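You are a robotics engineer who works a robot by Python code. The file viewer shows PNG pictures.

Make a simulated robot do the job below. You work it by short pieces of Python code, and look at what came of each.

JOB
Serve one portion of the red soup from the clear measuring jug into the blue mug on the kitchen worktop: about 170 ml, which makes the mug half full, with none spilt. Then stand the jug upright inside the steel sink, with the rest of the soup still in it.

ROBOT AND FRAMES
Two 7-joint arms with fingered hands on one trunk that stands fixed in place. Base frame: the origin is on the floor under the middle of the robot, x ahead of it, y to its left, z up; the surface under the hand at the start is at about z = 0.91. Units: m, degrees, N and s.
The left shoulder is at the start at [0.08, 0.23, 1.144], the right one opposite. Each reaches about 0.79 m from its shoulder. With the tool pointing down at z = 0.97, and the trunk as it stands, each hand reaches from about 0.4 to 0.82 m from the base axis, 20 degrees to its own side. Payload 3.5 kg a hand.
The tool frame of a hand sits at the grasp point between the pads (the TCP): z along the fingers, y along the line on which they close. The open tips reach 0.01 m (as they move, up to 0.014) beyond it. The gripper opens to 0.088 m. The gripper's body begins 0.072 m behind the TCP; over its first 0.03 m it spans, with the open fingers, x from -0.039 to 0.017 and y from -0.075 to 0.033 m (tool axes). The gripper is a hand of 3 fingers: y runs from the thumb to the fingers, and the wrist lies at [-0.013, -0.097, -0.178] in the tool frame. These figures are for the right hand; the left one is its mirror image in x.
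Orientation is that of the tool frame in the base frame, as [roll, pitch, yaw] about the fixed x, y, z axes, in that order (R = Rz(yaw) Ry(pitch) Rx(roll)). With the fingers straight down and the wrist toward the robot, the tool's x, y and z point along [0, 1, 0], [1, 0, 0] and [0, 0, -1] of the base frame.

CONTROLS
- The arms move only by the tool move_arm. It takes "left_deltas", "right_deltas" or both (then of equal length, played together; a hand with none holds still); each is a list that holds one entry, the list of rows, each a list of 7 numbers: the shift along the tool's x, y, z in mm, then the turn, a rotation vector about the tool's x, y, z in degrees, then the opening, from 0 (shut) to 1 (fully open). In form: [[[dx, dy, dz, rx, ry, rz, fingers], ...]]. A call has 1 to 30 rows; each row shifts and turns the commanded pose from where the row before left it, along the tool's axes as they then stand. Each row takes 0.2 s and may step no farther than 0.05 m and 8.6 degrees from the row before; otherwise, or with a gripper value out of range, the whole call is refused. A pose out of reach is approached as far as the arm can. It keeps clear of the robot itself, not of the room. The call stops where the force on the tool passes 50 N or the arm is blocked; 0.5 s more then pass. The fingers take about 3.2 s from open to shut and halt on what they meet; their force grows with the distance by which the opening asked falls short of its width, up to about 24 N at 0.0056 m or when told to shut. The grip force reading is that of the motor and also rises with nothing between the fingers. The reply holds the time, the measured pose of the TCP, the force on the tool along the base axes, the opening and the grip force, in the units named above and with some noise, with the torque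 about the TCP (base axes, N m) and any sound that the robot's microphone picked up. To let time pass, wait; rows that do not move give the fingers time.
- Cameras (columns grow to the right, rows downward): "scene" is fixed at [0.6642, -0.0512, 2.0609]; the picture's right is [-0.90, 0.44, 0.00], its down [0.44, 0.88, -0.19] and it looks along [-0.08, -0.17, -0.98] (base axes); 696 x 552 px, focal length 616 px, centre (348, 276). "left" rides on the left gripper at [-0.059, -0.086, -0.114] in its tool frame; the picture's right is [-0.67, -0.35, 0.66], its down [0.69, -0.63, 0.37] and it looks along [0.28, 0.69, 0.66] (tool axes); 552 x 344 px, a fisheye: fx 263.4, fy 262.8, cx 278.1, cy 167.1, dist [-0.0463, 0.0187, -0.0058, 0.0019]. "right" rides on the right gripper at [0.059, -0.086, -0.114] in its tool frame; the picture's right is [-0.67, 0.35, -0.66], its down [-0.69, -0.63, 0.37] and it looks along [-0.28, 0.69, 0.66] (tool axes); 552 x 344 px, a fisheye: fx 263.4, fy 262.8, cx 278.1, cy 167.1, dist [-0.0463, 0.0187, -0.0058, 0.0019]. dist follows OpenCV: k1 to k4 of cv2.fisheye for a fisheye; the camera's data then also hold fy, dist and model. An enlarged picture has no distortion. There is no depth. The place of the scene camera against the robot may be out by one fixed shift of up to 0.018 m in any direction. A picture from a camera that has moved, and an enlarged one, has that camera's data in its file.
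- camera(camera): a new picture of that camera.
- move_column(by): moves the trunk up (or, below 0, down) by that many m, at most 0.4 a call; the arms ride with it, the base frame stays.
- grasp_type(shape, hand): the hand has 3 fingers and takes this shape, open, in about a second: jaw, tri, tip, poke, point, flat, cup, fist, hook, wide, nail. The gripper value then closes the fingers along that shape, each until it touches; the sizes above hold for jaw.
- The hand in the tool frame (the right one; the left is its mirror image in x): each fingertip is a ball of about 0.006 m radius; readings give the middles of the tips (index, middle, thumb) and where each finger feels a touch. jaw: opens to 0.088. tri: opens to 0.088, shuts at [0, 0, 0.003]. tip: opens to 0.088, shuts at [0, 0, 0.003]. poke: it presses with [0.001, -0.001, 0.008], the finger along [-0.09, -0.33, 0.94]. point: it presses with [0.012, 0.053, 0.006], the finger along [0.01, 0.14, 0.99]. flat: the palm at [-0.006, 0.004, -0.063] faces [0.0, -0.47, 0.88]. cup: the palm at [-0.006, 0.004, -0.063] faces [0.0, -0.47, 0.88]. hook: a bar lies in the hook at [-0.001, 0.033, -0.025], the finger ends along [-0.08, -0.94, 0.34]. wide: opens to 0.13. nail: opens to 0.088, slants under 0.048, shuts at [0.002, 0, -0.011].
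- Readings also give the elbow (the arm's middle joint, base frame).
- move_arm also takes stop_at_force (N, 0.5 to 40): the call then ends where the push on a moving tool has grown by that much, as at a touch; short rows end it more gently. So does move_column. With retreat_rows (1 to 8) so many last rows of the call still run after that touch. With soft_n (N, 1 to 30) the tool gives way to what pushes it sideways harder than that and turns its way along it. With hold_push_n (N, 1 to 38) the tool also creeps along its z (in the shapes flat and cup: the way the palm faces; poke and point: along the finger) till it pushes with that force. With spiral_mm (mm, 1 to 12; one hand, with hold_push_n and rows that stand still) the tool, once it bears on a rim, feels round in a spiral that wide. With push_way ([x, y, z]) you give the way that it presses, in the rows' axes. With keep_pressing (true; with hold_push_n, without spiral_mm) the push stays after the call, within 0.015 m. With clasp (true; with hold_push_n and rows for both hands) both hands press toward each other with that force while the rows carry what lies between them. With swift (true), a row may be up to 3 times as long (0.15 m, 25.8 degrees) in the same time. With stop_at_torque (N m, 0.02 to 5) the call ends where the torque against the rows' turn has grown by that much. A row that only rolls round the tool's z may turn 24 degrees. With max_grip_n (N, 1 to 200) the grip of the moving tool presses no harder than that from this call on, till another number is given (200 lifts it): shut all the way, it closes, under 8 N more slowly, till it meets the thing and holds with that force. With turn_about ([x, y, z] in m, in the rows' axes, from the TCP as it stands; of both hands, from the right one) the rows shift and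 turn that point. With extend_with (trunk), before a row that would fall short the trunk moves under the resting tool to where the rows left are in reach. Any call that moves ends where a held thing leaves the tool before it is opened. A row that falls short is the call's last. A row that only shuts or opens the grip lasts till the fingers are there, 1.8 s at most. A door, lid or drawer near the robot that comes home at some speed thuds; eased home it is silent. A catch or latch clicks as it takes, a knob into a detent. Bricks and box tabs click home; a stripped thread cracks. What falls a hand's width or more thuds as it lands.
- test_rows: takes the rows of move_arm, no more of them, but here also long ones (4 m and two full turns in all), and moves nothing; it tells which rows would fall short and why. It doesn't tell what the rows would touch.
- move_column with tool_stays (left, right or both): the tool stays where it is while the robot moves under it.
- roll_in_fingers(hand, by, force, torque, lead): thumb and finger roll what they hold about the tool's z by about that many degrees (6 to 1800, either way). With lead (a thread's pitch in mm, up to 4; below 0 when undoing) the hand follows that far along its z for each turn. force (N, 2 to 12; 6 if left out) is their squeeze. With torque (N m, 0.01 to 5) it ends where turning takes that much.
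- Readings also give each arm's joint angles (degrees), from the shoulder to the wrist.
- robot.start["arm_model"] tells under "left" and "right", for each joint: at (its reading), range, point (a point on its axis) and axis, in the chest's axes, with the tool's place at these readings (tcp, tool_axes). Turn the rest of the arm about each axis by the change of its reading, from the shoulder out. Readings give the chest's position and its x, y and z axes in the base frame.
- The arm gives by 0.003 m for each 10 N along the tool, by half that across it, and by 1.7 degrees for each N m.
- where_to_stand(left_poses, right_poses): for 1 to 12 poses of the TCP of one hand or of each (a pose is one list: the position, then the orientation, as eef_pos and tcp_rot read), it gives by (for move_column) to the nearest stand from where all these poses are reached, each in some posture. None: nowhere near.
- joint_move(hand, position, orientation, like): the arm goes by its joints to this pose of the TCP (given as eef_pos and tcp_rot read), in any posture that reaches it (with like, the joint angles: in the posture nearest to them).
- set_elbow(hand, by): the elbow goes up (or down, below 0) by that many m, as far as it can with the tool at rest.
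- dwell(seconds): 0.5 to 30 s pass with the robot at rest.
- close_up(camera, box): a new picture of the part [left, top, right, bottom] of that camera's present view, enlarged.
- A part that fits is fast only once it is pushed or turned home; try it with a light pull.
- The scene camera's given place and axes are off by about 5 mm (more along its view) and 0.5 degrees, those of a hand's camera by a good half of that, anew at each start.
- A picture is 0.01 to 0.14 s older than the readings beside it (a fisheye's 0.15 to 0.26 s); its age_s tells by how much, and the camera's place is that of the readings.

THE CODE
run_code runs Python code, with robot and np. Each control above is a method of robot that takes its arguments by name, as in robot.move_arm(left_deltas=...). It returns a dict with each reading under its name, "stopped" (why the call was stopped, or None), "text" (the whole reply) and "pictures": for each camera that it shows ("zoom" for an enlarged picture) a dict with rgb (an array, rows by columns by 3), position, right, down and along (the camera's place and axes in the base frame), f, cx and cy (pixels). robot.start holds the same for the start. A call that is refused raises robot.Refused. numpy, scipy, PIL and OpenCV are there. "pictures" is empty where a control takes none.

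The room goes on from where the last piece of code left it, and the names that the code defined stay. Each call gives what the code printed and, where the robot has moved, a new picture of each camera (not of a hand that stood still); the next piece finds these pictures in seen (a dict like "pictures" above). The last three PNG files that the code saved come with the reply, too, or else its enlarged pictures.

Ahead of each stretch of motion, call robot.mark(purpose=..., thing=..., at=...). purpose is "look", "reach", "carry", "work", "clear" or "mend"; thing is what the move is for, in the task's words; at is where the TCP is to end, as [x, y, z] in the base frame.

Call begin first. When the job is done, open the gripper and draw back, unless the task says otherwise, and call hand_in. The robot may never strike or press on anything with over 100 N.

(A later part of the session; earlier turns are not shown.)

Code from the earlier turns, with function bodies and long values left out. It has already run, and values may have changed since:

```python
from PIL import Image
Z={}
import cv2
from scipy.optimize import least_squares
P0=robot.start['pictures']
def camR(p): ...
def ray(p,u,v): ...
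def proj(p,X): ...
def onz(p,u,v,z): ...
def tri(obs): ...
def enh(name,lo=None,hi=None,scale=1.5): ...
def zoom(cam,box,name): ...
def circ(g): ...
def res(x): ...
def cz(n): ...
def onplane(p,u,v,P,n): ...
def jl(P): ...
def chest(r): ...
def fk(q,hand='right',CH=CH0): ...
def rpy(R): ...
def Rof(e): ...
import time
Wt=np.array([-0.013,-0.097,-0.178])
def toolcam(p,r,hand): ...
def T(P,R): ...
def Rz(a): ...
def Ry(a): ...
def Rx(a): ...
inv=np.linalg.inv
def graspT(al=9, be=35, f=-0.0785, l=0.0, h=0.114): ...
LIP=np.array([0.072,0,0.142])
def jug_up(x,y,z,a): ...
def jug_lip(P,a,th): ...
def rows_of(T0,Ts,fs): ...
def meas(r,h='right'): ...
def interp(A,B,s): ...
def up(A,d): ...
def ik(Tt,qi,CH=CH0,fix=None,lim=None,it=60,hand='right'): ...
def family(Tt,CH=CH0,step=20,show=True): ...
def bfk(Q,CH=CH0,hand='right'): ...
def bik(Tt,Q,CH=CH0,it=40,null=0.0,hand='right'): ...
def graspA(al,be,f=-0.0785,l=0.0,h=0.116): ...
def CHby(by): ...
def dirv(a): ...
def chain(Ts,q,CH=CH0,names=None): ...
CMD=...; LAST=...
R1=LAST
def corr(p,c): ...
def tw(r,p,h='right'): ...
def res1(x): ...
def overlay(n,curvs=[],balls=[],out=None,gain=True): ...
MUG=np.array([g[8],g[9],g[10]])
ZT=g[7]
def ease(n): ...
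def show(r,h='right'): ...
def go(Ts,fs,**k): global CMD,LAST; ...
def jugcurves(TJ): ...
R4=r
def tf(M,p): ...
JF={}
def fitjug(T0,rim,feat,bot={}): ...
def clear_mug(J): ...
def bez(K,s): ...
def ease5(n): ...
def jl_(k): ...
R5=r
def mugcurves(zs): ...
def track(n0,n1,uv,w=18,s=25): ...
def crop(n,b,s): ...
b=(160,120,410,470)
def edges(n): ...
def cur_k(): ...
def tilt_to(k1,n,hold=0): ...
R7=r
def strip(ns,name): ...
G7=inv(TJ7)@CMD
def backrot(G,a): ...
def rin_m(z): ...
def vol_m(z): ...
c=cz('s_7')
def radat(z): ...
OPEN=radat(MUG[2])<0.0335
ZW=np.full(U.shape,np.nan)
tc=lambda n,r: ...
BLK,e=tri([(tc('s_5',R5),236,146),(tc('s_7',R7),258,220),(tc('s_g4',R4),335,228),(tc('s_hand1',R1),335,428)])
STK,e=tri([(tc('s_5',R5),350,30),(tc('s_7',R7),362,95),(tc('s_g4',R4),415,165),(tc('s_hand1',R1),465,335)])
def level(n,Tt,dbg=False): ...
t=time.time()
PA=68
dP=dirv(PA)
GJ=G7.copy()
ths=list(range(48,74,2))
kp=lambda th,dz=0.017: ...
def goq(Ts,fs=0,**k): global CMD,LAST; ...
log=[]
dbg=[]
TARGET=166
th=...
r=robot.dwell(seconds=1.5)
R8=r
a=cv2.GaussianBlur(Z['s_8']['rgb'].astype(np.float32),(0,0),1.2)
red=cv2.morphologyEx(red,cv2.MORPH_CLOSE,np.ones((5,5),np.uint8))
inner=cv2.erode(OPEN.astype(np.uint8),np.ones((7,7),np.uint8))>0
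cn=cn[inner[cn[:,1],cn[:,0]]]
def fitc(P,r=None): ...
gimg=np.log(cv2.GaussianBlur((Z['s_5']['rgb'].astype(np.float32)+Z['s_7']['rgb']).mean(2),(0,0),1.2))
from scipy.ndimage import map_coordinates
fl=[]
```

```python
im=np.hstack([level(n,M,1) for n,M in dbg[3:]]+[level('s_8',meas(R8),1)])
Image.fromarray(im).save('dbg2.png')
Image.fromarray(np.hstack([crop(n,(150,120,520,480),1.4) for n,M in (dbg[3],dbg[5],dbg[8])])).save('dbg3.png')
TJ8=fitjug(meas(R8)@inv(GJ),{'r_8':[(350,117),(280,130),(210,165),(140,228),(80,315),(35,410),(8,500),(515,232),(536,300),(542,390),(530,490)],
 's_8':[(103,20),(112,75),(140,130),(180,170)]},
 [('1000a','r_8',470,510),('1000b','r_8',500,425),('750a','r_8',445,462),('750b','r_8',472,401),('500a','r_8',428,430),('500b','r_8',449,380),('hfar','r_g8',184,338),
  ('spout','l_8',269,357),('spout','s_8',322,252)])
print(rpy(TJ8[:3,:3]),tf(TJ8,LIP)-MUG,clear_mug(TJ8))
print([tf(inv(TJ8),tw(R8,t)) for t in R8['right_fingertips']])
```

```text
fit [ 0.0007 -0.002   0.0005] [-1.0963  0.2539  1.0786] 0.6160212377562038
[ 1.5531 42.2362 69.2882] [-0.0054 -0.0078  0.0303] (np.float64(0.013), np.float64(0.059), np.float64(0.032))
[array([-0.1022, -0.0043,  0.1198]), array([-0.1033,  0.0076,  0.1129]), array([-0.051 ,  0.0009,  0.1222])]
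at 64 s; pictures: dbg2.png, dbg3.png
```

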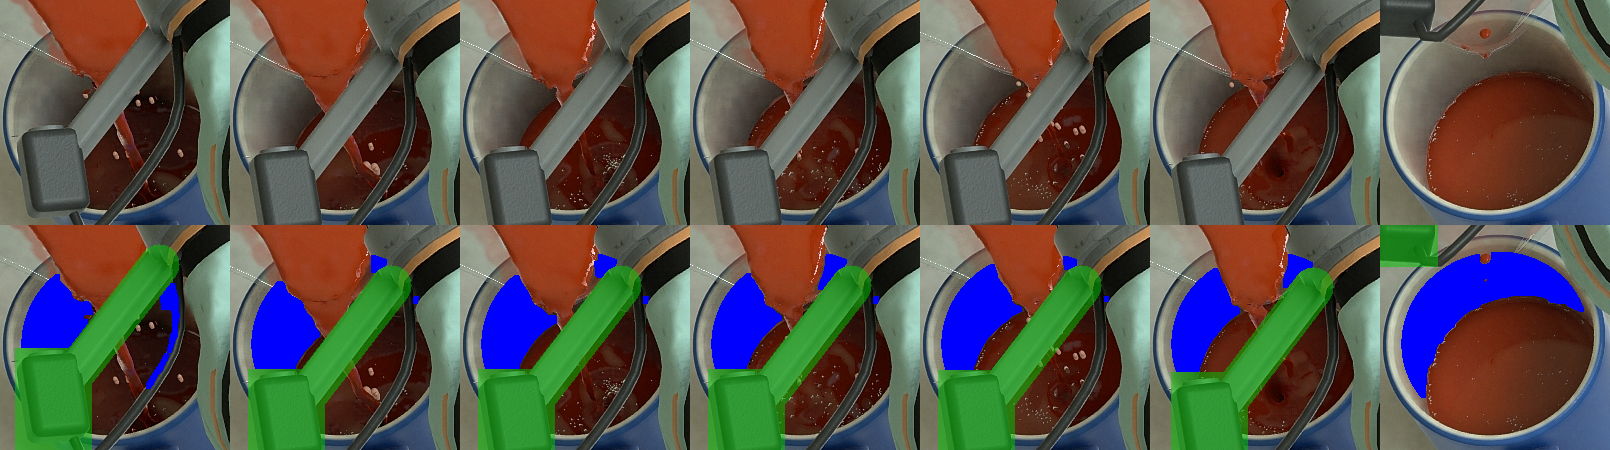

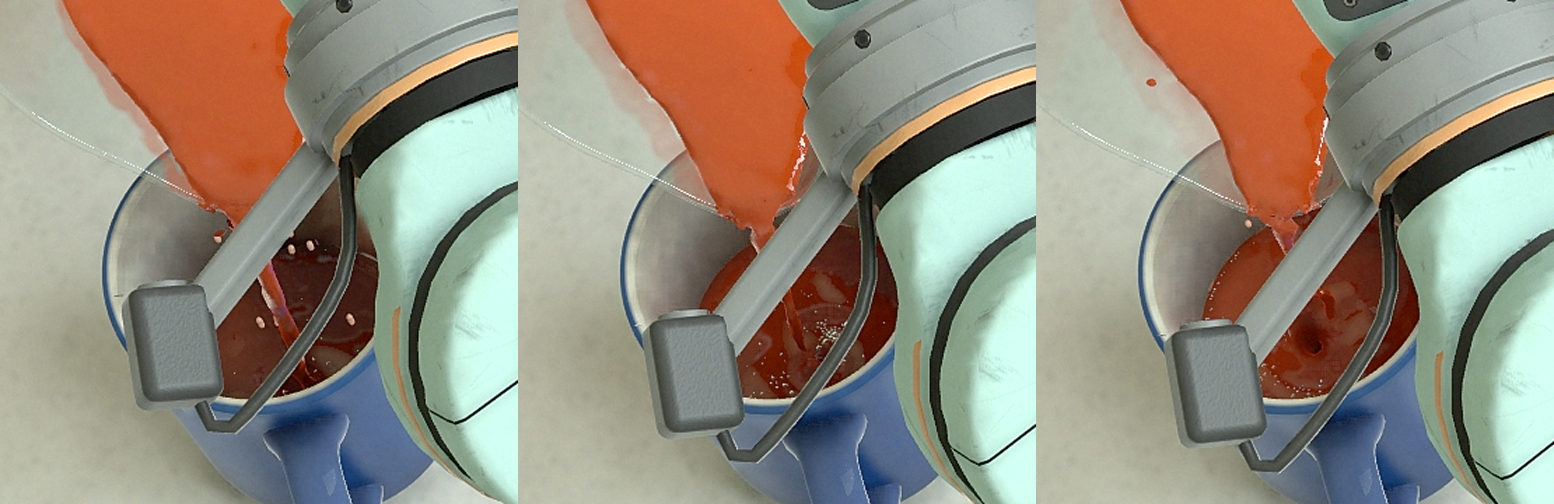

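```python
def levelL(n):
    a=cv2.GaussianBlur(Z[n]['rgb'].astype(np.float32),(0,0),1.5);q=a[...,0]/np.maximum(a[...,1],1);out=[]
    zs=np.arange(0.995,0.94,-0.00025)
    for ph in np.radians(np.arange(-66,-36,2)):
        uv=proj(c,np.c_[MUG[0]+rin_m(zs)*np.cos(ph),MUG[1]+rin_m(zs)*np.sin(ph),zs])
        v=map_coordinates(q,uv[:,::-1].T,order=1)>1.6
        if v.any():out.append(zs[np.argmax(v)])
    return float(vol_m(np.median(out)))
B0=levelL('s_8');print('base',B0,[round(levelL(n)) for n,M in dbg[5:]])
kp=lambda th,dz=0.017:[*(MUG-0.012*dP+[0.001,0,dz]),PA,th,1.5]
th=66.5;log2=[]
robot.mark(purpose='work',thing='red soup into the blue mug',at=[float(v) for v in (jl_(np.array(kp(th)))@GJ)[:3,3]])
try:
    r=goq(tilt_to(kp(th),15))
    for i in range(9):
        n='s_q%d'%i;Z[n]=robot.close_up(camera='scene',box=[165,95,275,205])['pictures']['zoom']
        v=levelL(n);log2.append((th,round(v,1)))
        if v>=B0+8 or r['stopped'] or r['right_finger_gap']<0.031:break
        if i==3 and v<B0+5: th+=1;r=goq(tilt_to(kp(th),2))
finally:
    k0=cur_k();k1=np.array(kp(42,0.03))
    r=goq([jl_(k0+(k1-k0)*a)@GJ for a in (0.12,0.32,0.54,0.73,0.87,0.96,1)])
print(log2)
r=robot.dwell(seconds=1.5);show(r);R9=r
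zoom('scene',[165,95,275,205],'s_9');zoom('right',[185,125,345,285],'r_g9');zoom('right',[65,200,345,344],'r_9');zoom('left',[462,0,512,40],'l_9')
print(level('s_9',meas(r)),levelL('s_9'))
Image.fromarray(np.hstack([crop('r_g4',b,2),crop('r_g8',b,2),crop('r_g9',b,2)])).save('cmp.png')
strip(['r_9','s_9','l_9'],'st');overlay('s_9',mugcurves([(MUG[2],0.0394),(0.967,0.035)]))
```

```text
base 151.69710458511537 [117, 127, 137, 151]
[(66.5, 149.8), (66.5, 149.8), (66.5, 149.8), (66.5, 153.6), (67.5, 159.3), (67.5, 173.7)]
t 75.3 stop None
right_eef_pos: [0.6358, -0.6395, 1.1265]
right_tcp_rot: [139.5, -19.8, -3.1]
right_ft_force: [0.2, 1.1, -4.5]
right_mean force: [0.01, -0.2, -3.7]
right_wrist_torque: [-0.06, 0.01, -0.02]
right_finger_gap: 0.0335
right_grip_force: 23.6
right_shape: jaw
right_fingertips: [[0.0041, 0.0242, 0.0024], [-0.0091, 0.0252, 0.0032], [0.0015, -0.0266, 0.0033]]
right_touch: [[0.0041, 0.021, 0.0043], [-0.0096, 0.0221, 0.0031], [0.0004, -0.0233, 0.0032]]
right_joint angles: [115.3, 60.4, -132.7, 44.1, -150.0, 94.8, -88.8]
right_elbow: [0.3259, -0.3908, 1.2264]
chest position: [0.028, -0.0014, 1.1152]
180.8559486695989 177.54727648943447
at 75 s; pictures: scene, cmp.png, st.png, s_9_o.png
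```

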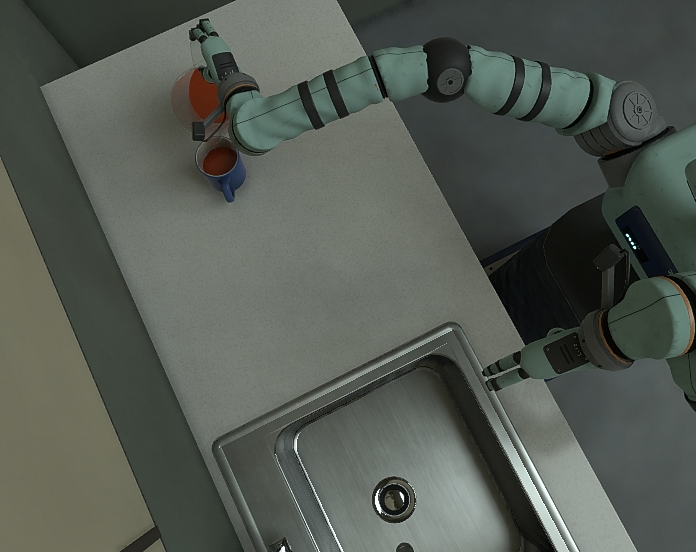

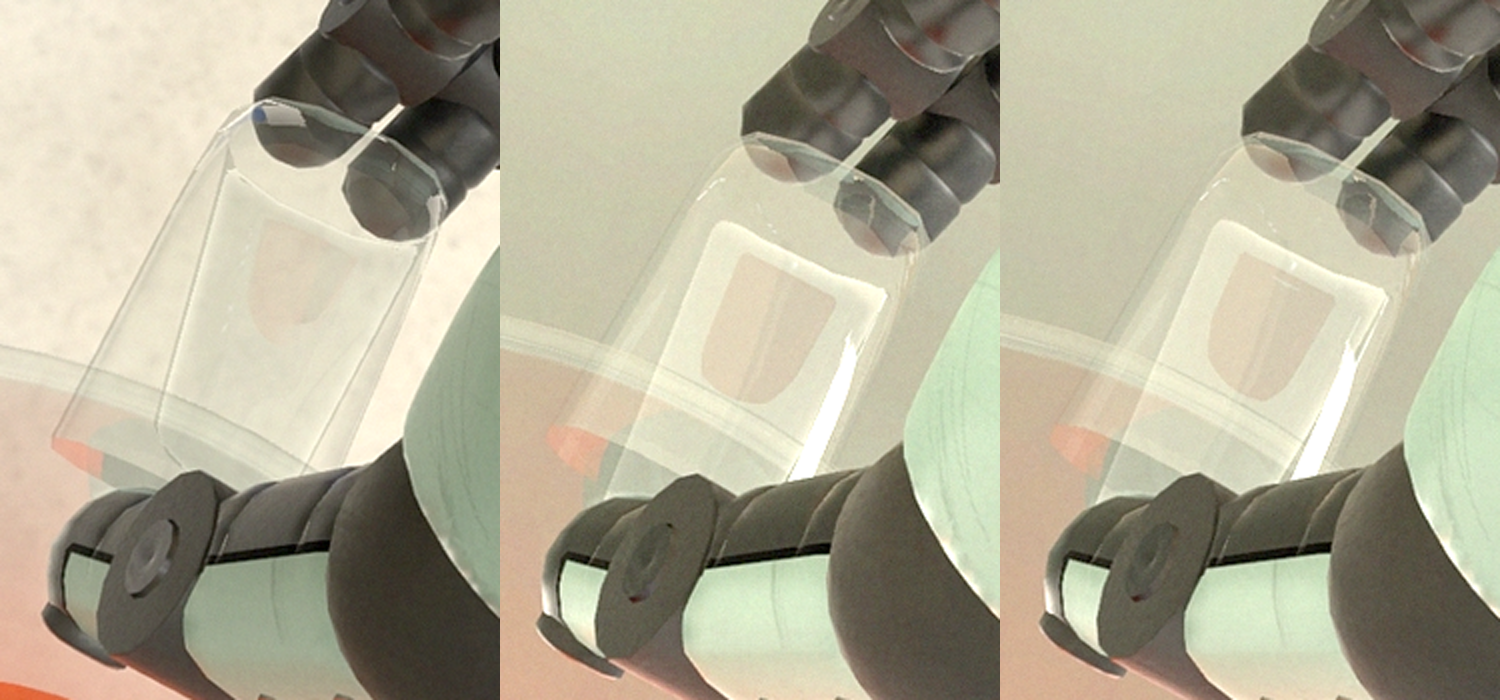

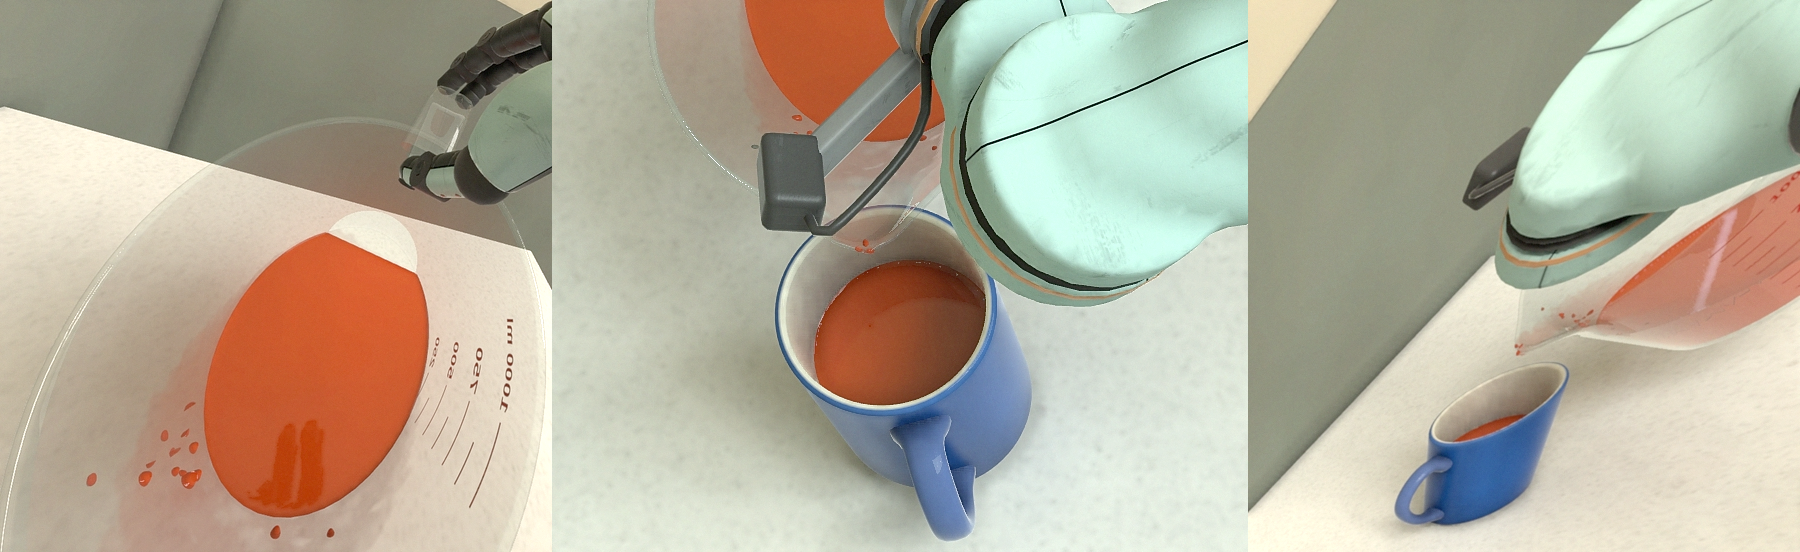

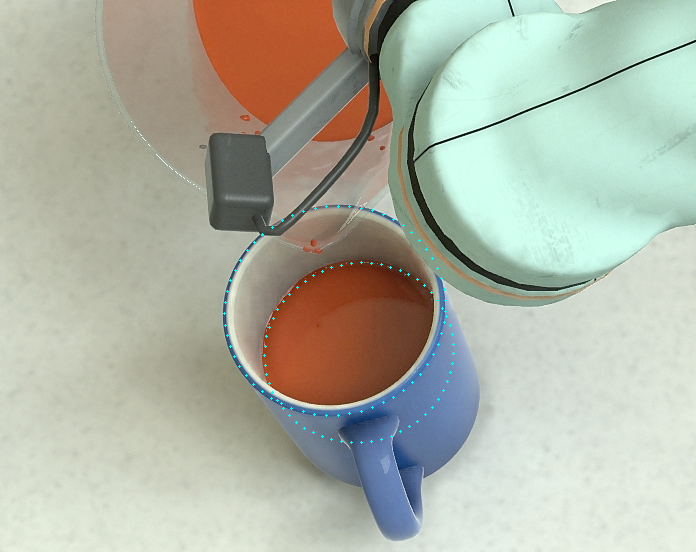

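```python
GJ=inv(TJ8)@meas(R8)
SK=np.array([0.575,0.10]);SA=130
Jend=jug_up(SK[0],SK[1],0.955,SA)
k0=cur_k();print(k0)
kend=np.r_[tf(Jend,LIP),SA,0,0]
K=[k0,[0.59,-0.57,1.10,72,18,0],[0.54,-0.45,1.12,78,0,0],[0.57,-0.15,1.125,95,0,0],kend]
sf=np.linspace(0,1,400);Bf=bez(K,sf);Pf=np.array([(jl_(k)@GJ)[:3,3] for k in Bf])
ds=np.r_[0,np.cumsum(np.sqrt((np.diff(Pf,axis=0)**2).sum(1)+(0.006*np.diff(Bf[:,4]))**2))]
u=(np.arange(30)+0.5)/30;vel=np.minimum(1,np.minimum(np.sin(np.pi/2*np.minimum(u/0.25,1)),np.sin(np.pi/2*np.minimum((1-u)/0.33,1))))**1.3
B=bez(K,np.interp(np.cumsum(vel)/vel.sum()*ds[-1],ds,sf));Js=[jl_(k) for k in B];Ts=[J@GJ for J in Js]
rw=np.array(rows_of(CMD,Ts,[0]*30))
L0_=meas(robot.start,'left');L1_=T([0.43,0.19,1.33],Rz(5)@L0_[:3,:3])
TL=[interp(L0_,L1_,a) for a in np.r_[ease(16),np.ones(14)]];lw=rows_of(L0_,TL,[1]*30)
for k,J,w,A in zip(B,Js,rw,Ts):print(np.round(k,3),[float(c_) for c_ in clear_mug(J)],round(np.linalg.norm(w[:3]),1),round(np.linalg.norm(w[3:6]),1),np.round(tf(A,Wt),2))
print(robot.test_rows(right_deltas=[rw.tolist()],left_deltas=[lw])['text'])
print(robot.test_rows(right_deltas=[rows_of(CMD,Ts[1::2]+[up(Ts[-1],-d_) for d_ in (0.05,0.1,0.15,0.2,0.23)],[0]*30)])['text'])
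```

```text
[ 0.6819 -0.524   1.0387 69.4621 42.2267  1.3842]
[ 0.681 -0.524  1.039 69.489 41.97   1.37 ] [0.014, 0.06, 0.032] 1.4 0.3 [ 0.61 -0.45  1.19]
[ 0.677 -0.526  1.042 69.605 40.91   1.31 ] [0.017, 0.064, 0.032] 5.5 1.1 [ 0.6  -0.45  1.19]
[ 0.669 -0.529  1.047 69.844 38.881  1.2  ] [0.023, 0.072, 0.033] 9.9 2.1 [ 0.59 -0.46  1.2 ]
[ 0.658 -0.532  1.054 70.261 35.803  1.043] [0.032, 0.083, 0.035] 13.6 3.1 [ 0.58 -0.47  1.21]
[ 0.643 -0.532  1.064 70.945 31.671  0.85 ] [0.041, 0.095, 0.038] 15.7 4.2 [ 0.56 -0.49  1.22]
[ 0.626 -0.526  1.075 72.033 26.647  0.642] [0.047, 0.107, 0.041] 16.3 5.2 [ 0.54 -0.49  1.23]
[ 0.608 -0.509  1.085 73.651 21.274  0.448] [0.046, 0.103, 0.044] 19.0 5.6 [ 0.51 -0.49  1.24]
[ 0.594 -0.482  1.094 75.734 16.439  0.301] [0.039, 0.09, 0.048] 25.3 5.3 [ 0.49 -0.48  1.25]
[ 0.582 -0.449  1.101 78.08  12.597  0.201] [0.033, 0.074, 0.051] 30.9 4.5 [ 0.48 -0.46  1.25]
[ 0.575 -0.413  1.106 80.571  9.643  0.135] [0.035, 0.061, 0.053] 34.3 3.9 [ 0.47 -0.44  1.25]
[ 0.569 -0.376  1.109 83.155  7.371  0.091] [0.046, 0.057, 0.055] 36.2 3.4 [ 0.47 -0.41  1.26]
[ 0.564 -0.339  1.112 85.815  5.61   0.061] [0.066, 0.064, 0.056] 37.2 3.2 [ 0.46 -0.38  1.26]
[ 0.561 -0.301  1.113 88.544  4.236  0.041] [0.092, 0.079, 0.057] 37.8 3.1 [ 0.46 -0.36  1.26]
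[ 0.559 -0.263  1.114 91.339  3.161  0.027] [0.103, 0.102, 0.057] 38.1 3.0 [ 0.46 -0.32  1.26]
[ 0.556 -0.226  1.114 94.203  2.321  0.017] [0.121, 0.116, 0.057] 38.3 3.0 [ 0.46 -0.29  1.26]
[ 0.554 -0.189  1.114 97.134  1.669  0.011] [0.146, 0.13, 0.057] 38.5 3.0 [ 0.47 -0.26  1.26]
[  0.553  -0.152   1.114 100.134   1.168   0.007] [0.175, 0.152, 0.056] 38.6 3.0 [ 0.47 -0.23  1.25]
[  0.551  -0.116   1.113 103.204   0.789   0.004] [0.207, 0.179, 0.055] 38.6 3.1 [ 0.47 -0.2   1.25]
[  0.549  -0.08    1.112 106.344   0.51    0.002] [0.241, 0.21, 0.054] 38.6 3.2 [ 0.48 -0.17  1.25]
[  0.547  -0.044   1.11  109.556   0.309   0.001] [0.277, 0.243, 0.052] 38.7 3.2 [ 0.48 -0.14  1.25]
[  0.545  -0.009   1.109 112.833   0.173   0.   ] [0.313, 0.277, 0.051] 38.6 3.3 [ 0.48 -0.11  1.25]
[  0.542   0.024   1.107 116.083   0.087   0.   ] [0.349, 0.311, 0.049] 37.4 3.3 [ 0.49 -0.08  1.25]
[  0.54    0.055   1.105 119.195   0.039   0.   ] [0.383, 0.345, 0.047] 35.1 3.1 [ 0.49 -0.05  1.24]
[  0.537   0.083   1.103 122.058   0.015   0.   ] [0.414, 0.375, 0.045] 31.7 2.9 [ 0.49 -0.03  1.24]
[  0.535   0.106   1.101 124.57    0.005   0.   ] [0.441, 0.402, 0.043] 27.3 2.5 [ 0.49 -0.    1.24]
[  0.533   0.125   1.1   126.648   0.001   0.   ] [0.463, 0.424, 0.041] 22.3 2.1 [0.5  0.01 1.24]
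[  0.531   0.14    1.098 128.233   0.      0.   ] [0.48, 0.44, 0.04] 16.8 1.6 [0.5  0.03 1.24]
[  0.53    0.149   1.098 129.299   0.      0.   ] [0.491, 0.451, 0.039] 11.2 1.1 [0.5  0.04 1.24]
[  0.529   0.154   1.097 129.863   0.      0.   ] [0.497, 0.457, 0.039] 5.9 0.6 [0.5  0.04 1.24]
[  0.529   0.155   1.097 130.      0.      0.   ] [0.499, 0.459, 0.039] 1.4 0.1 [0.5  0.04 1.24]
every row is in reach
left fingertips at the last pose, as now bent (base frame): [[0.478, 0.19, 1.331], [0.478, 0.204, 1.33], [0.379, 0.186, 1.332]]
right fingertips at the last pose, as now bent (base frame): [[0.645, 0.025, 1.075], [0.636, 0.017, 1.068], [0.609, 0.061, 1.077]]
every row is in reach
right fingertips at the last pose, as now bent (base frame): [[0.644, 0.025, 0.845], [0.635, 0.017, 0.838], [0.608, 0.061, 0.847]]
at 75 s; pictures: scene
```

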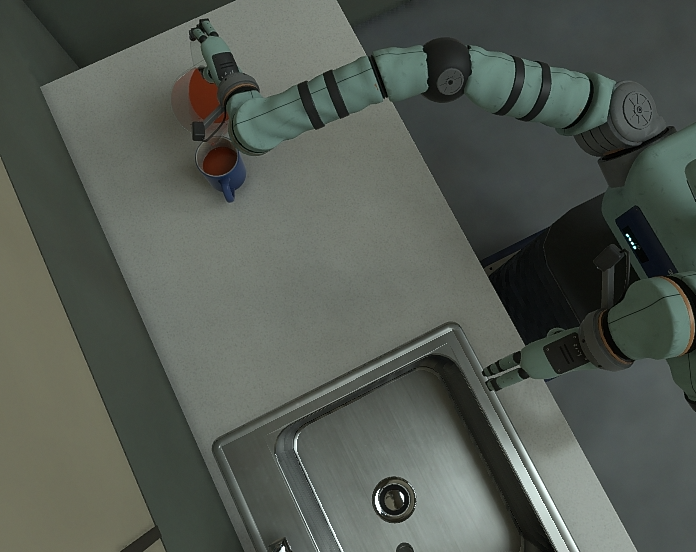

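```python
robot.mark(purpose='carry',thing='clear measuring jug',at=[float(v) for v in up(Ts[-1],-0.21)[:3,3]])
r=go(Ts,0,left_deltas=[lw]);R10=r;print(r['left_eef_pos'])
zoom('right',[185,125,345,285],'r_g10');zoom('right',[65,200,345,344],'r_10')
uv=proj(P0['scene'],[SK[0],SK[1],1.06])[0];zoom('scene',[int(uv[0]-70),int(uv[1]-65),int(uv[0]+50),int(uv[1]+55)],'s_10')
uv=proj(robot.camera(camera='left')['pictures']['left'],[SK[0],SK[1],1.02])[0];zoom('left',[int(uv[0]-55),int(uv[1]-55),int(uv[0]+55),int(uv[1]+55)],'l_10')
Image.fromarray(np.hstack([crop('r_g4',b,2),crop('r_g9',b,2),crop('r_g10',b,2)])).save('cmp.png')
strip(['r_10','s_10','l_10'],'st')
```

```text
t 82.3 stop None
right_eef_pos: [0.624, 0.0367, 1.0784]
right_tcp_rot: [-175.1, -27.7, 38.7]
right_ft_force: [0.4, 0.2, -3.1]
right_wrist_torque: [-0.26, -0.18, 0.04]
right_finger_gap: 0.0335
right_grip_force: 23.8
right_shape: jaw
right_fingertips: [[0.0041, 0.0242, 0.0024], [-0.01, 0.0259, 0.0025], [0.0001, -0.0266, 0.0028]]
right_touch: [[0.0038, 0.021, 0.0038], [-0.008, 0.0236, 0.0039], [-0.0009, -0.0235, 0.0025]]
right_joint angles: [127.2, 28.8, -97.2, 74.9, -126.1, 91.0, -72.7]
right_elbow: [0.3535, -0.2076, 1.2718]
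left joints allow a turn about the tool's z of: [60.0, -40.0]
right joints allow a turn about the tool's z of: [50.0, -100.0]
chest position: [0.0279, 0.0002, 1.1157]
err mm [-0.6537 -2.8655  1.4502] deg(tool) [-0.1777  0.091  -0.1629]
[0.4292, 0.1919, 1.3328]
at 82 s; pictures: scene, right, left, l_10.png, cmp.png, st.png
```

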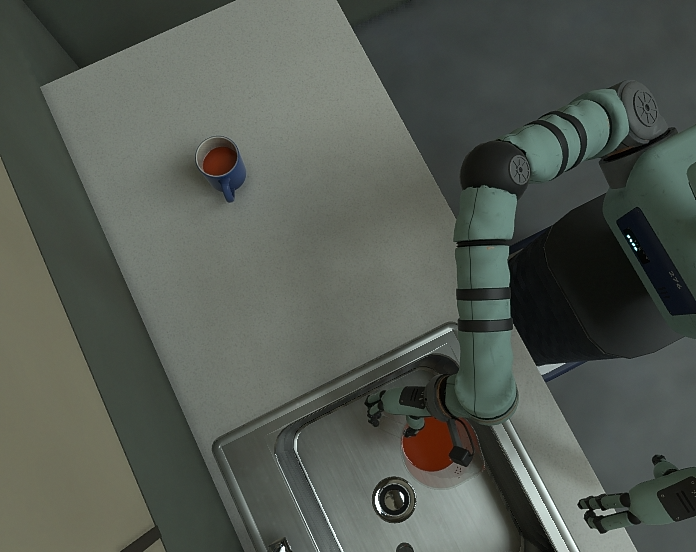

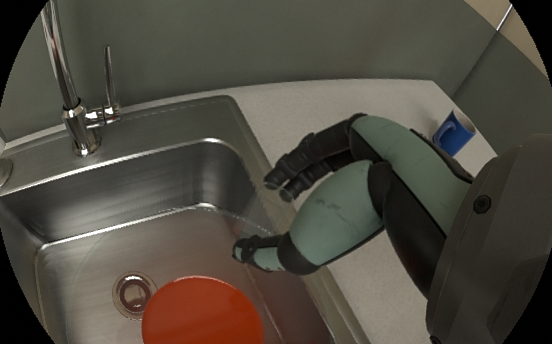

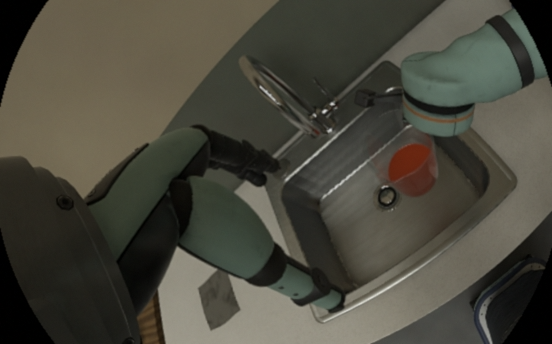

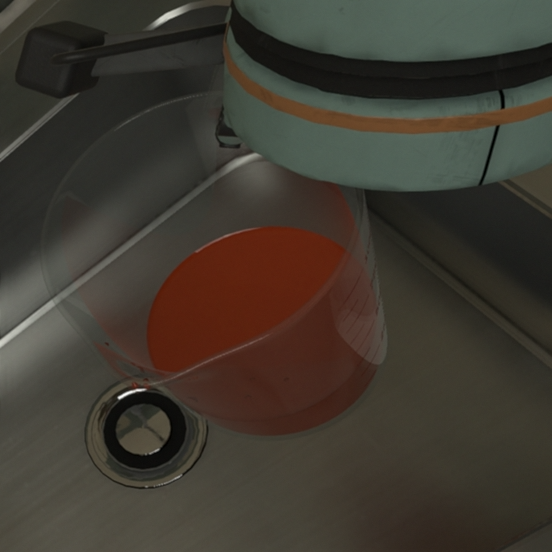

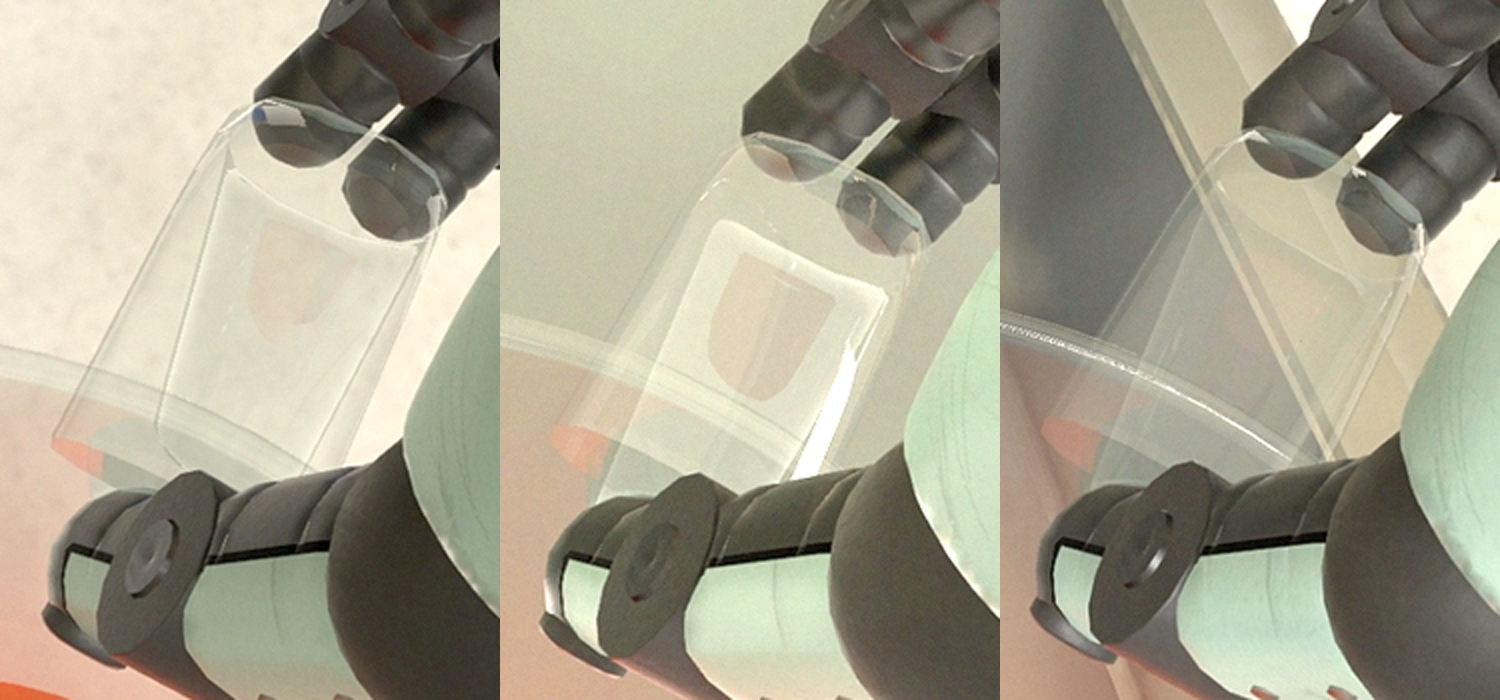

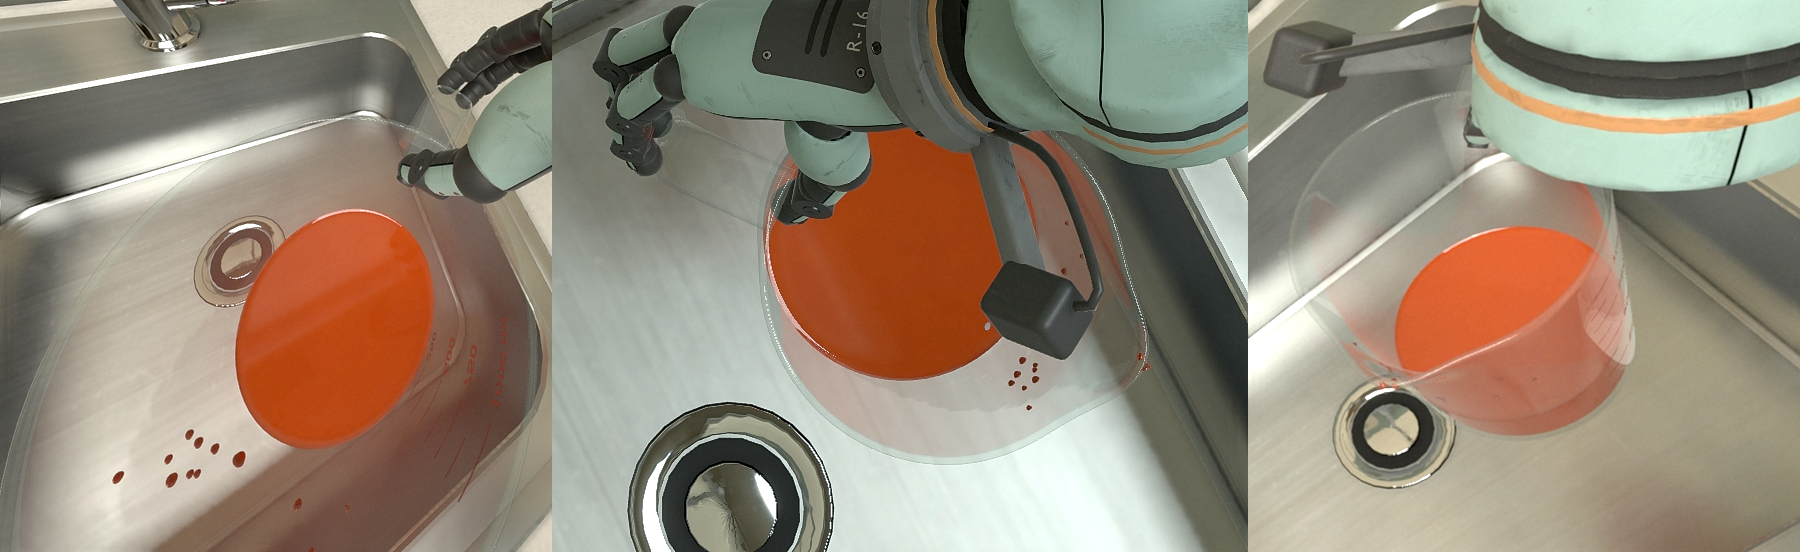

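```python
TJ10=fitjug(meas(R10)@inv(GJ),{'r_10':[(350,116),(280,127),(210,160),(140,221),(80,300),(35,388),(5,475),(530,330),(528,400),(512,490)],
 's_10':[(207,250),(215,320),(250,388),(310,443),(390,464),(450,455),(520,150),(560,215)],
 'l_10':[(220,91),(160,103),(100,138),(60,185),(41,250)]},
 [('1000a','r_10',459,502),('1000b','r_10',491,420),('750a','r_10',438,452),('750b','r_10',466,394),('hfar','r_g10',181,333),
  ('spout','s_10',591,365),('spout','l_10',138,387)],
 {'l_10':[(275,440),(320,429),(360,402),(383,365),(230,434)]})
print(rpy(TJ10[:3,:3]),TJ10[:3,3])
print([tf(inv(TJ10),tw(R10,t)) for t in R10['right_fingertips']])
print('drain',tri([(cz('s_10'),178,506),(cz('l_10'),146,434),(cz('r_10'),240,261),(cz('r_sink'),310,431),(cz('l_sink'),197,253)]))
zoom('scene',[130,60,330,260],'s_chk');enh('s_chk',scale=1)
for n in('s_10','l_10'):overlay(n,jugcurves(TJ10)+[tf(TJ10,np.array(list(JF.values())))])
```

```text
fit [ 0.0012 -0.0054 -0.0016] [-1.2917 -0.8077  0.7685] 1.0072559436411923
[ -1.3933  -0.5661 130.8329] [0.5781 0.1013 0.9546]
[array([-0.1018, -0.0003,  0.1228]), array([-0.1031,  0.0123,  0.1164]), array([-0.0509,  0.0032,  0.1241])]
drain (array([0.6737, 0.1978, 0.7407]), [0.0024, 0.0022, 0.0016, 0.0021, 0.0007])
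at 82 s; pictures: s_chk.png, s_10_o.png, l_10_o.png
```

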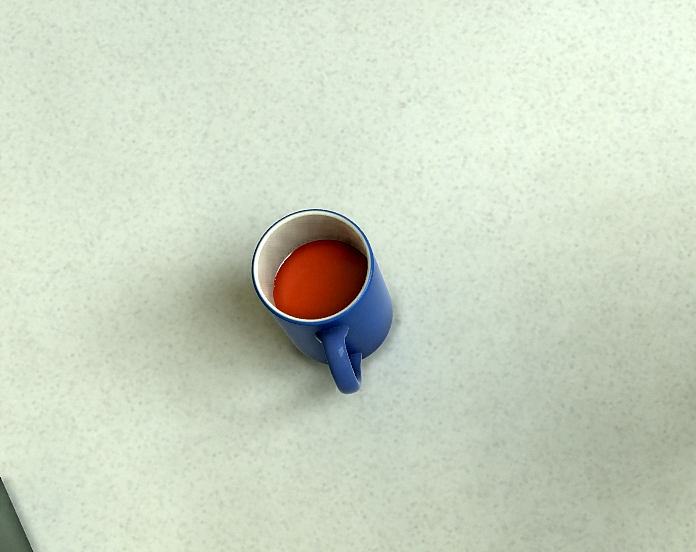

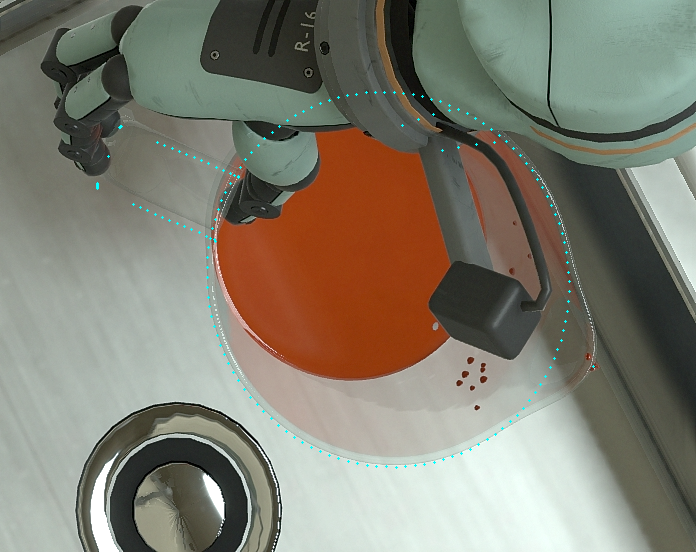

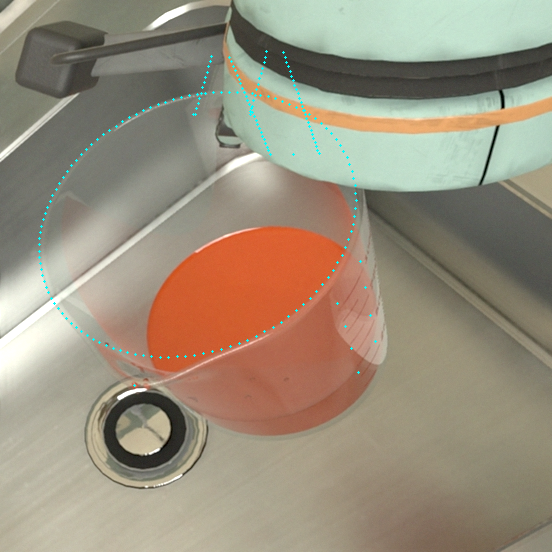

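```python
GJ=inv(TJ10)@CMD
Jlow=jug_up(0.578,0.102,0.772,131);Tlow=Jlow@GJ
robot.mark(purpose='carry',thing='clear measuring jug',at=[float(v) for v in up(Tlow,-0.025)[:3,3]])
T0_=CMD.copy()
r=go([interp(T0_,Tlow,a) for a in ease(14)],0)
if not r['stopped'] and r['right_ft_force'][2]<-2:
    r=go([up(Tlow,-0.002*(i+1)) for i in range(21)],0,stop_at_force=2.5)
R11=r;print('jug bottom',(meas(r)@inv(GJ))[:3,3])
uv=proj(robot.camera(camera='left')['pictures']['left'],[SK[0],SK[1],0.83])[0];zoom('left',[int(uv[0]-45),int(uv[1]-50),int(uv[0]+45),int(uv[1]+40)],'l_11');enh('l_11',scale=1)
```

```text
t 85.5 stop None
right_eef_pos: [0.6264, 0.0416, 0.8956]
right_tcp_rot: [-175.5, -26.1, 38.6]
right_ft_force: [-0.6, 0.0, -4.4]
right_wrist_torque: [-0.19, -0.22, -0.02]
right_finger_gap: 0.0335
right_grip_force: 23.9
right_shape: jaw
right_fingertips: [[0.0041, 0.0242, 0.0024], [-0.01, 0.0259, 0.0025], [0.0001, -0.0266, 0.0028]]
right_touch: [[0.0042, 0.0218, 0.0037], [-0.0089, 0.0218, 0.0033], [0.0003, -0.0231, 0.0022]]
right_joint angles: [111.0, 19.9, -104.1, 74.0, -137.2, 81.1, -55.7]
right_elbow: [0.3821, -0.1895, 1.174]
right joints allow a turn about the tool's z of: [60.0, -50.0]
chest position: [0.028, 0.0006, 1.1157]
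err mm [ 0.2098 -1.7066  0.3572] deg(tool) [-0.148  -0.0945  0.3797]
t 89.3 stop stopped in row 17 (right hand): the force on the tool changed by as much as was asked; the commanded pose now lies on the row's line, as far along as the tool got
right_eef_pos: [0.6248, 0.0425, 0.8644]
right_tcp_rot: [-175.5, -26.1, 38.7]
right_ft_force: [-0.5, -0.1, -3.5]
right_wrist_torque: [-0.2, -0.18, 0.0]
right_finger_gap: 0.0335
right_grip_force: 23.7
right_shape: jaw
right_fingertips: [[0.0041, 0.0242, 0.0024], [-0.01, 0.0259, 0.0025], [0.0012, -0.0263, 0.0031]]
right_touch: [[0.0041, 0.022, 0.0044], [-0.0092, 0.0224, 0.0039], [0.0004, -0.0238, 0.0025]]
right_joint angles: [108.1, 18.1, -105.3, 72.4, -139.1, 79.4, -53.3]
right_elbow: [0.3851, -0.1847, 1.1542]
right joints allow a turn about the tool's z of: [60.0, -40.0]
chest position: [0.0281, 0.0006, 1.1156]
stopped in row 17 (right hand): the force on the tool changed by as much as was asked; the commanded pose now lies on the row's line, as far along as the tool got
err mm [-1.3902 -0.8066 11.1572] deg(tool) [-0.1039 -0.1016  0.2902]
jug bottom [0.5767 0.1013 0.7412]
at 89 s; pictures: scene, right, l_11.png
```

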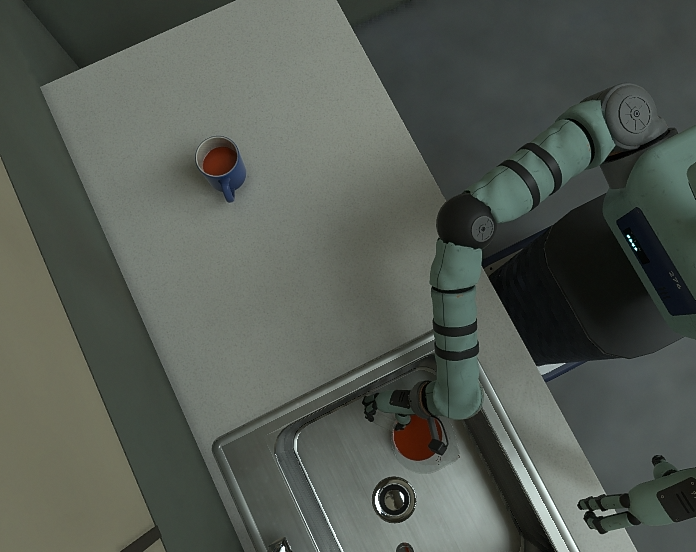

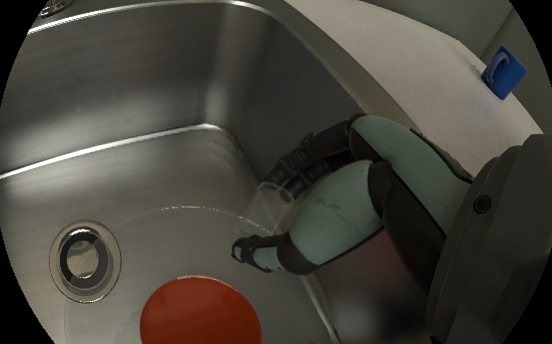

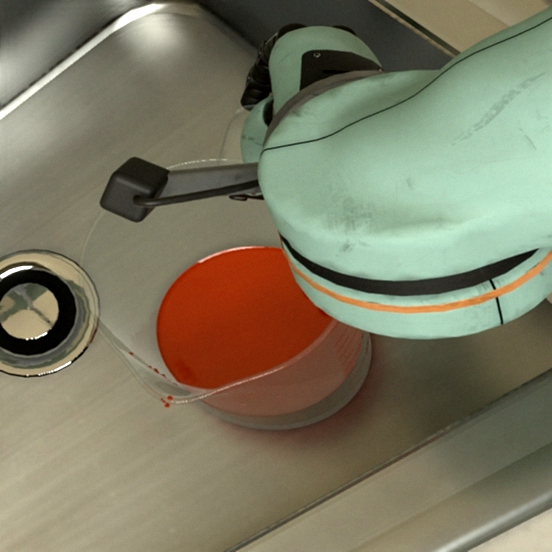

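```python
CMD=Tlow.copy();CMD[2,3]=R11['right_eef_pos'][2]
Tp=up(CMD,-0.0025)
r=go([interp(CMD,Tp,0.5)]+[Tp]*4,0)
if r['right_ft_force'][2]>-2.2 and not r['stopped']:
    Tu=up(Tp,0.25);Tu[:2,3]+=[-0.06,-0.14]
    robot.mark(purpose='clear',thing='clear measuring jug',at=[float(v) for v in Tu[:3,3]])
    r=go([Tp]*3,[0.46,0.6,0.75])
    zoom('right',[185,125,345,285],'r_g12');enh('r_g12',scale=1)
```

```text
t 90.5 stop None
right_eef_pos: [0.6253, 0.042, 0.8634]
right_tcp_rot: [-175.3, -26.2, 38.8]
right_ft_force: [1.5, -1.4, 2.9]
right_mean force: [1.13, -1.14, 2.56]
right_wrist_torque: [-0.2, -0.15, 0.0]
right_finger_gap: 0.0338
right_grip_force: 23.6
right_shape: jaw
right_fingertips: [[0.0041, 0.0242, 0.0024], [-0.01, 0.0259, 0.0025], [0.0, -0.0256, 0.0029]]
right_touch: [[0.0042, 0.0215, 0.0043], [-0.0083, 0.0231, 0.0035], [0.0001, -0.0233, 0.0031]]
right_joint angles: [107.9, 18.0, -105.4, 72.3, -139.2, 79.2, -53.1]
right_elbow: [0.3842, -0.1834, 1.1522]
right joints allow a turn about the tool's z of: [60.0, -40.0]
chest position: [0.0278, 0.0, 1.1154]
err mm [-0.8902 -1.3066  1.5   ] deg(tool) [ 0.14   -0.0085  0.1928]
t 93.0 stop None
right_eef_pos: [0.6245, 0.0432, 0.8658]
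right_tcp_rot: [-175.3, -26.0, 38.7]
right_ft_force: [-0.2, 0.1, 0.2]
right_mean force: [-0.21, -0.01, -0.29]
right_wrist_torque: [-0.01, 0.0, 0.01]
right_finger_gap: 0.0659
right_grip_force: 0.0
right_shape: jaw
right_fingertips: [[0.005, 0.0388, 0.0026], [-0.0085, 0.0386, 0.0031], [-0.0002, -0.0402, 0.0033]]
right_joint angles: [108.1, 18.0, -105.4, 72.3, -139.0, 79.4, -53.3]
right_elbow: [0.3861, -0.1858, 1.153]
right joints allow a turn about the tool's z of: [60.0, -40.0]
chest position: [0.0281, 0.0002, 1.1154]
err mm [-1.6902 -0.1066  3.9   ] deg(tool) [ 0.0963 -0.2007  0.2985]
at 93 s; pictures: scene, right, r_g12.png
```

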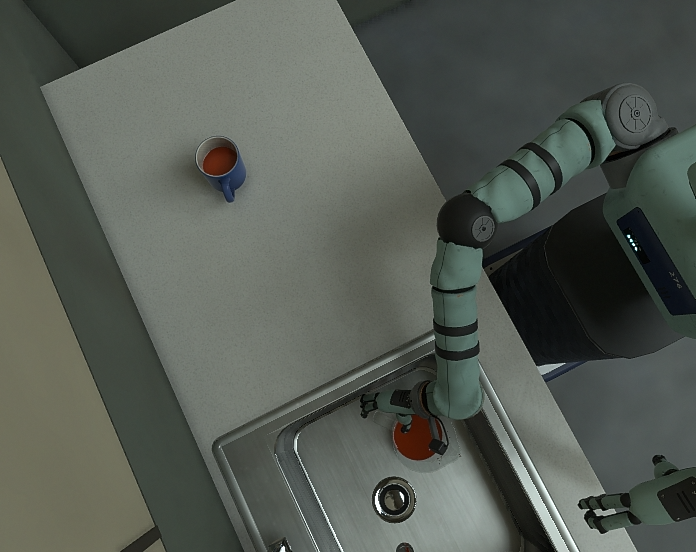

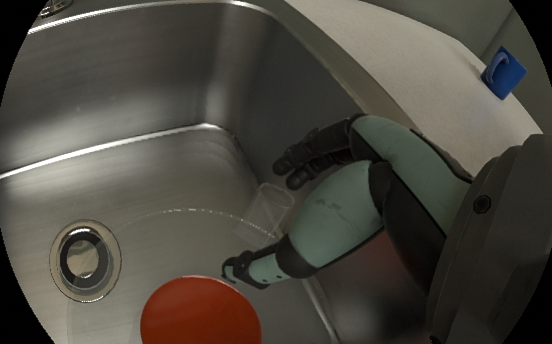

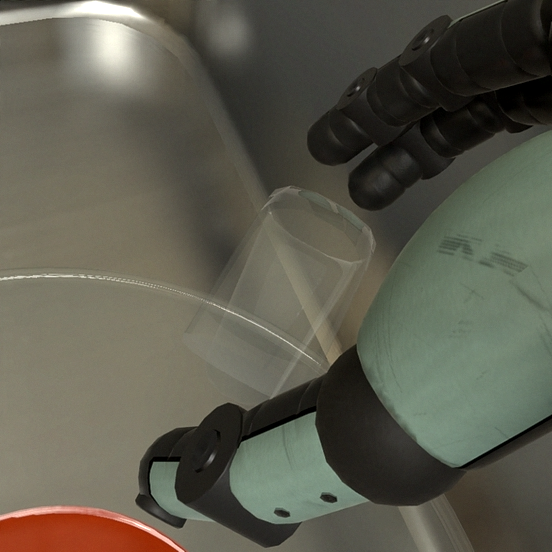

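```python
CMD=meas(LAST);p0=CMD[:3,3].copy();R0_=CMD[:3,:3].copy()
s=ease(15)
Bp=bez([np.r_[p0,0],np.r_[p0+[0,0,0.12],0],np.r_[p0+[0,0,0.24],0],np.r_[p0+[-0.06,-0.14,0.25],-12]],s)
Ts=[T(k[:3],Rz(k[3])@R0_) for k in Bp];fs=[0.75+0.25*min(1,max(0,(a-0.2)/0.5)) for a in s]
tr=robot.test_rows(right_deltas=[rows_of(CMD,Ts,fs)])['text'];print(tr)
if tr.startswith('every'):
    robot.mark(purpose='clear',thing='clear measuring jug',at=[float(v) for v in Ts[-1][:3,3]])
    r=go(Ts,fs)
    zoom('scene',[165,95,275,205],'s_f');print('mug ml',level('s_f',meas(r)),levelL('s_f'))
    zoom('scene',[330,350,500,520],'s_fj')
    uv=proj(robot.camera(camera='left')['pictures']['left'],[SK[0],SK[1],0.83])[0];zoom('left',[int(uv[0]-50),int(uv[1]-55),int(uv[0]+50),int(uv[1]+45)],'l_f')
    zoom('scene',[100,40,480,400],'s_fw')
    strip(['s_f','s_fj','l_f'],'st');enh('s_fw',scale=1)
```

```text
every row is in reach
right fingertips at the last pose, as now bent (base frame): [[0.589, -0.128, 1.109], [0.577, -0.133, 1.103], [0.546, -0.061, 1.113]]
t 96.9 stop None
right_eef_pos: [0.5656, -0.0975, 1.1128]
right_tcp_rot: [-175.2, -26.4, 27.1]
right_ft_force: [-0.6, 1.5, -0.1]
right_wrist_torque: [-0.03, 0.01, 0.01]
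right_finger_gap: 0.0819
right_grip_force: 0.2
right_shape: jaw
right_fingertips: [[0.0059, 0.0465, 0.0032], [-0.0102, 0.05, 0.0045], [-0.0003, -0.0497, 0.0004]]
right_joint angles: [135.6, 51.7, -103.0, 101.5, -125.1, 99.8, -65.9]
right_elbow: [0.3064, -0.3166, 1.3216]
right joints allow a turn about the tool's z of: [240.0, -100.0]
chest position: [0.0282, 0.0001, 1.1168]
err mm [ 1.1 -0.7 -3. ] deg(tool) [ 0.2766  0.3689 -0.3908]
mug ml 175.08768363514216 172.74457390852712
at 100 s; pictures: scene, right, l_f.png, st.png, s_fw.png
```

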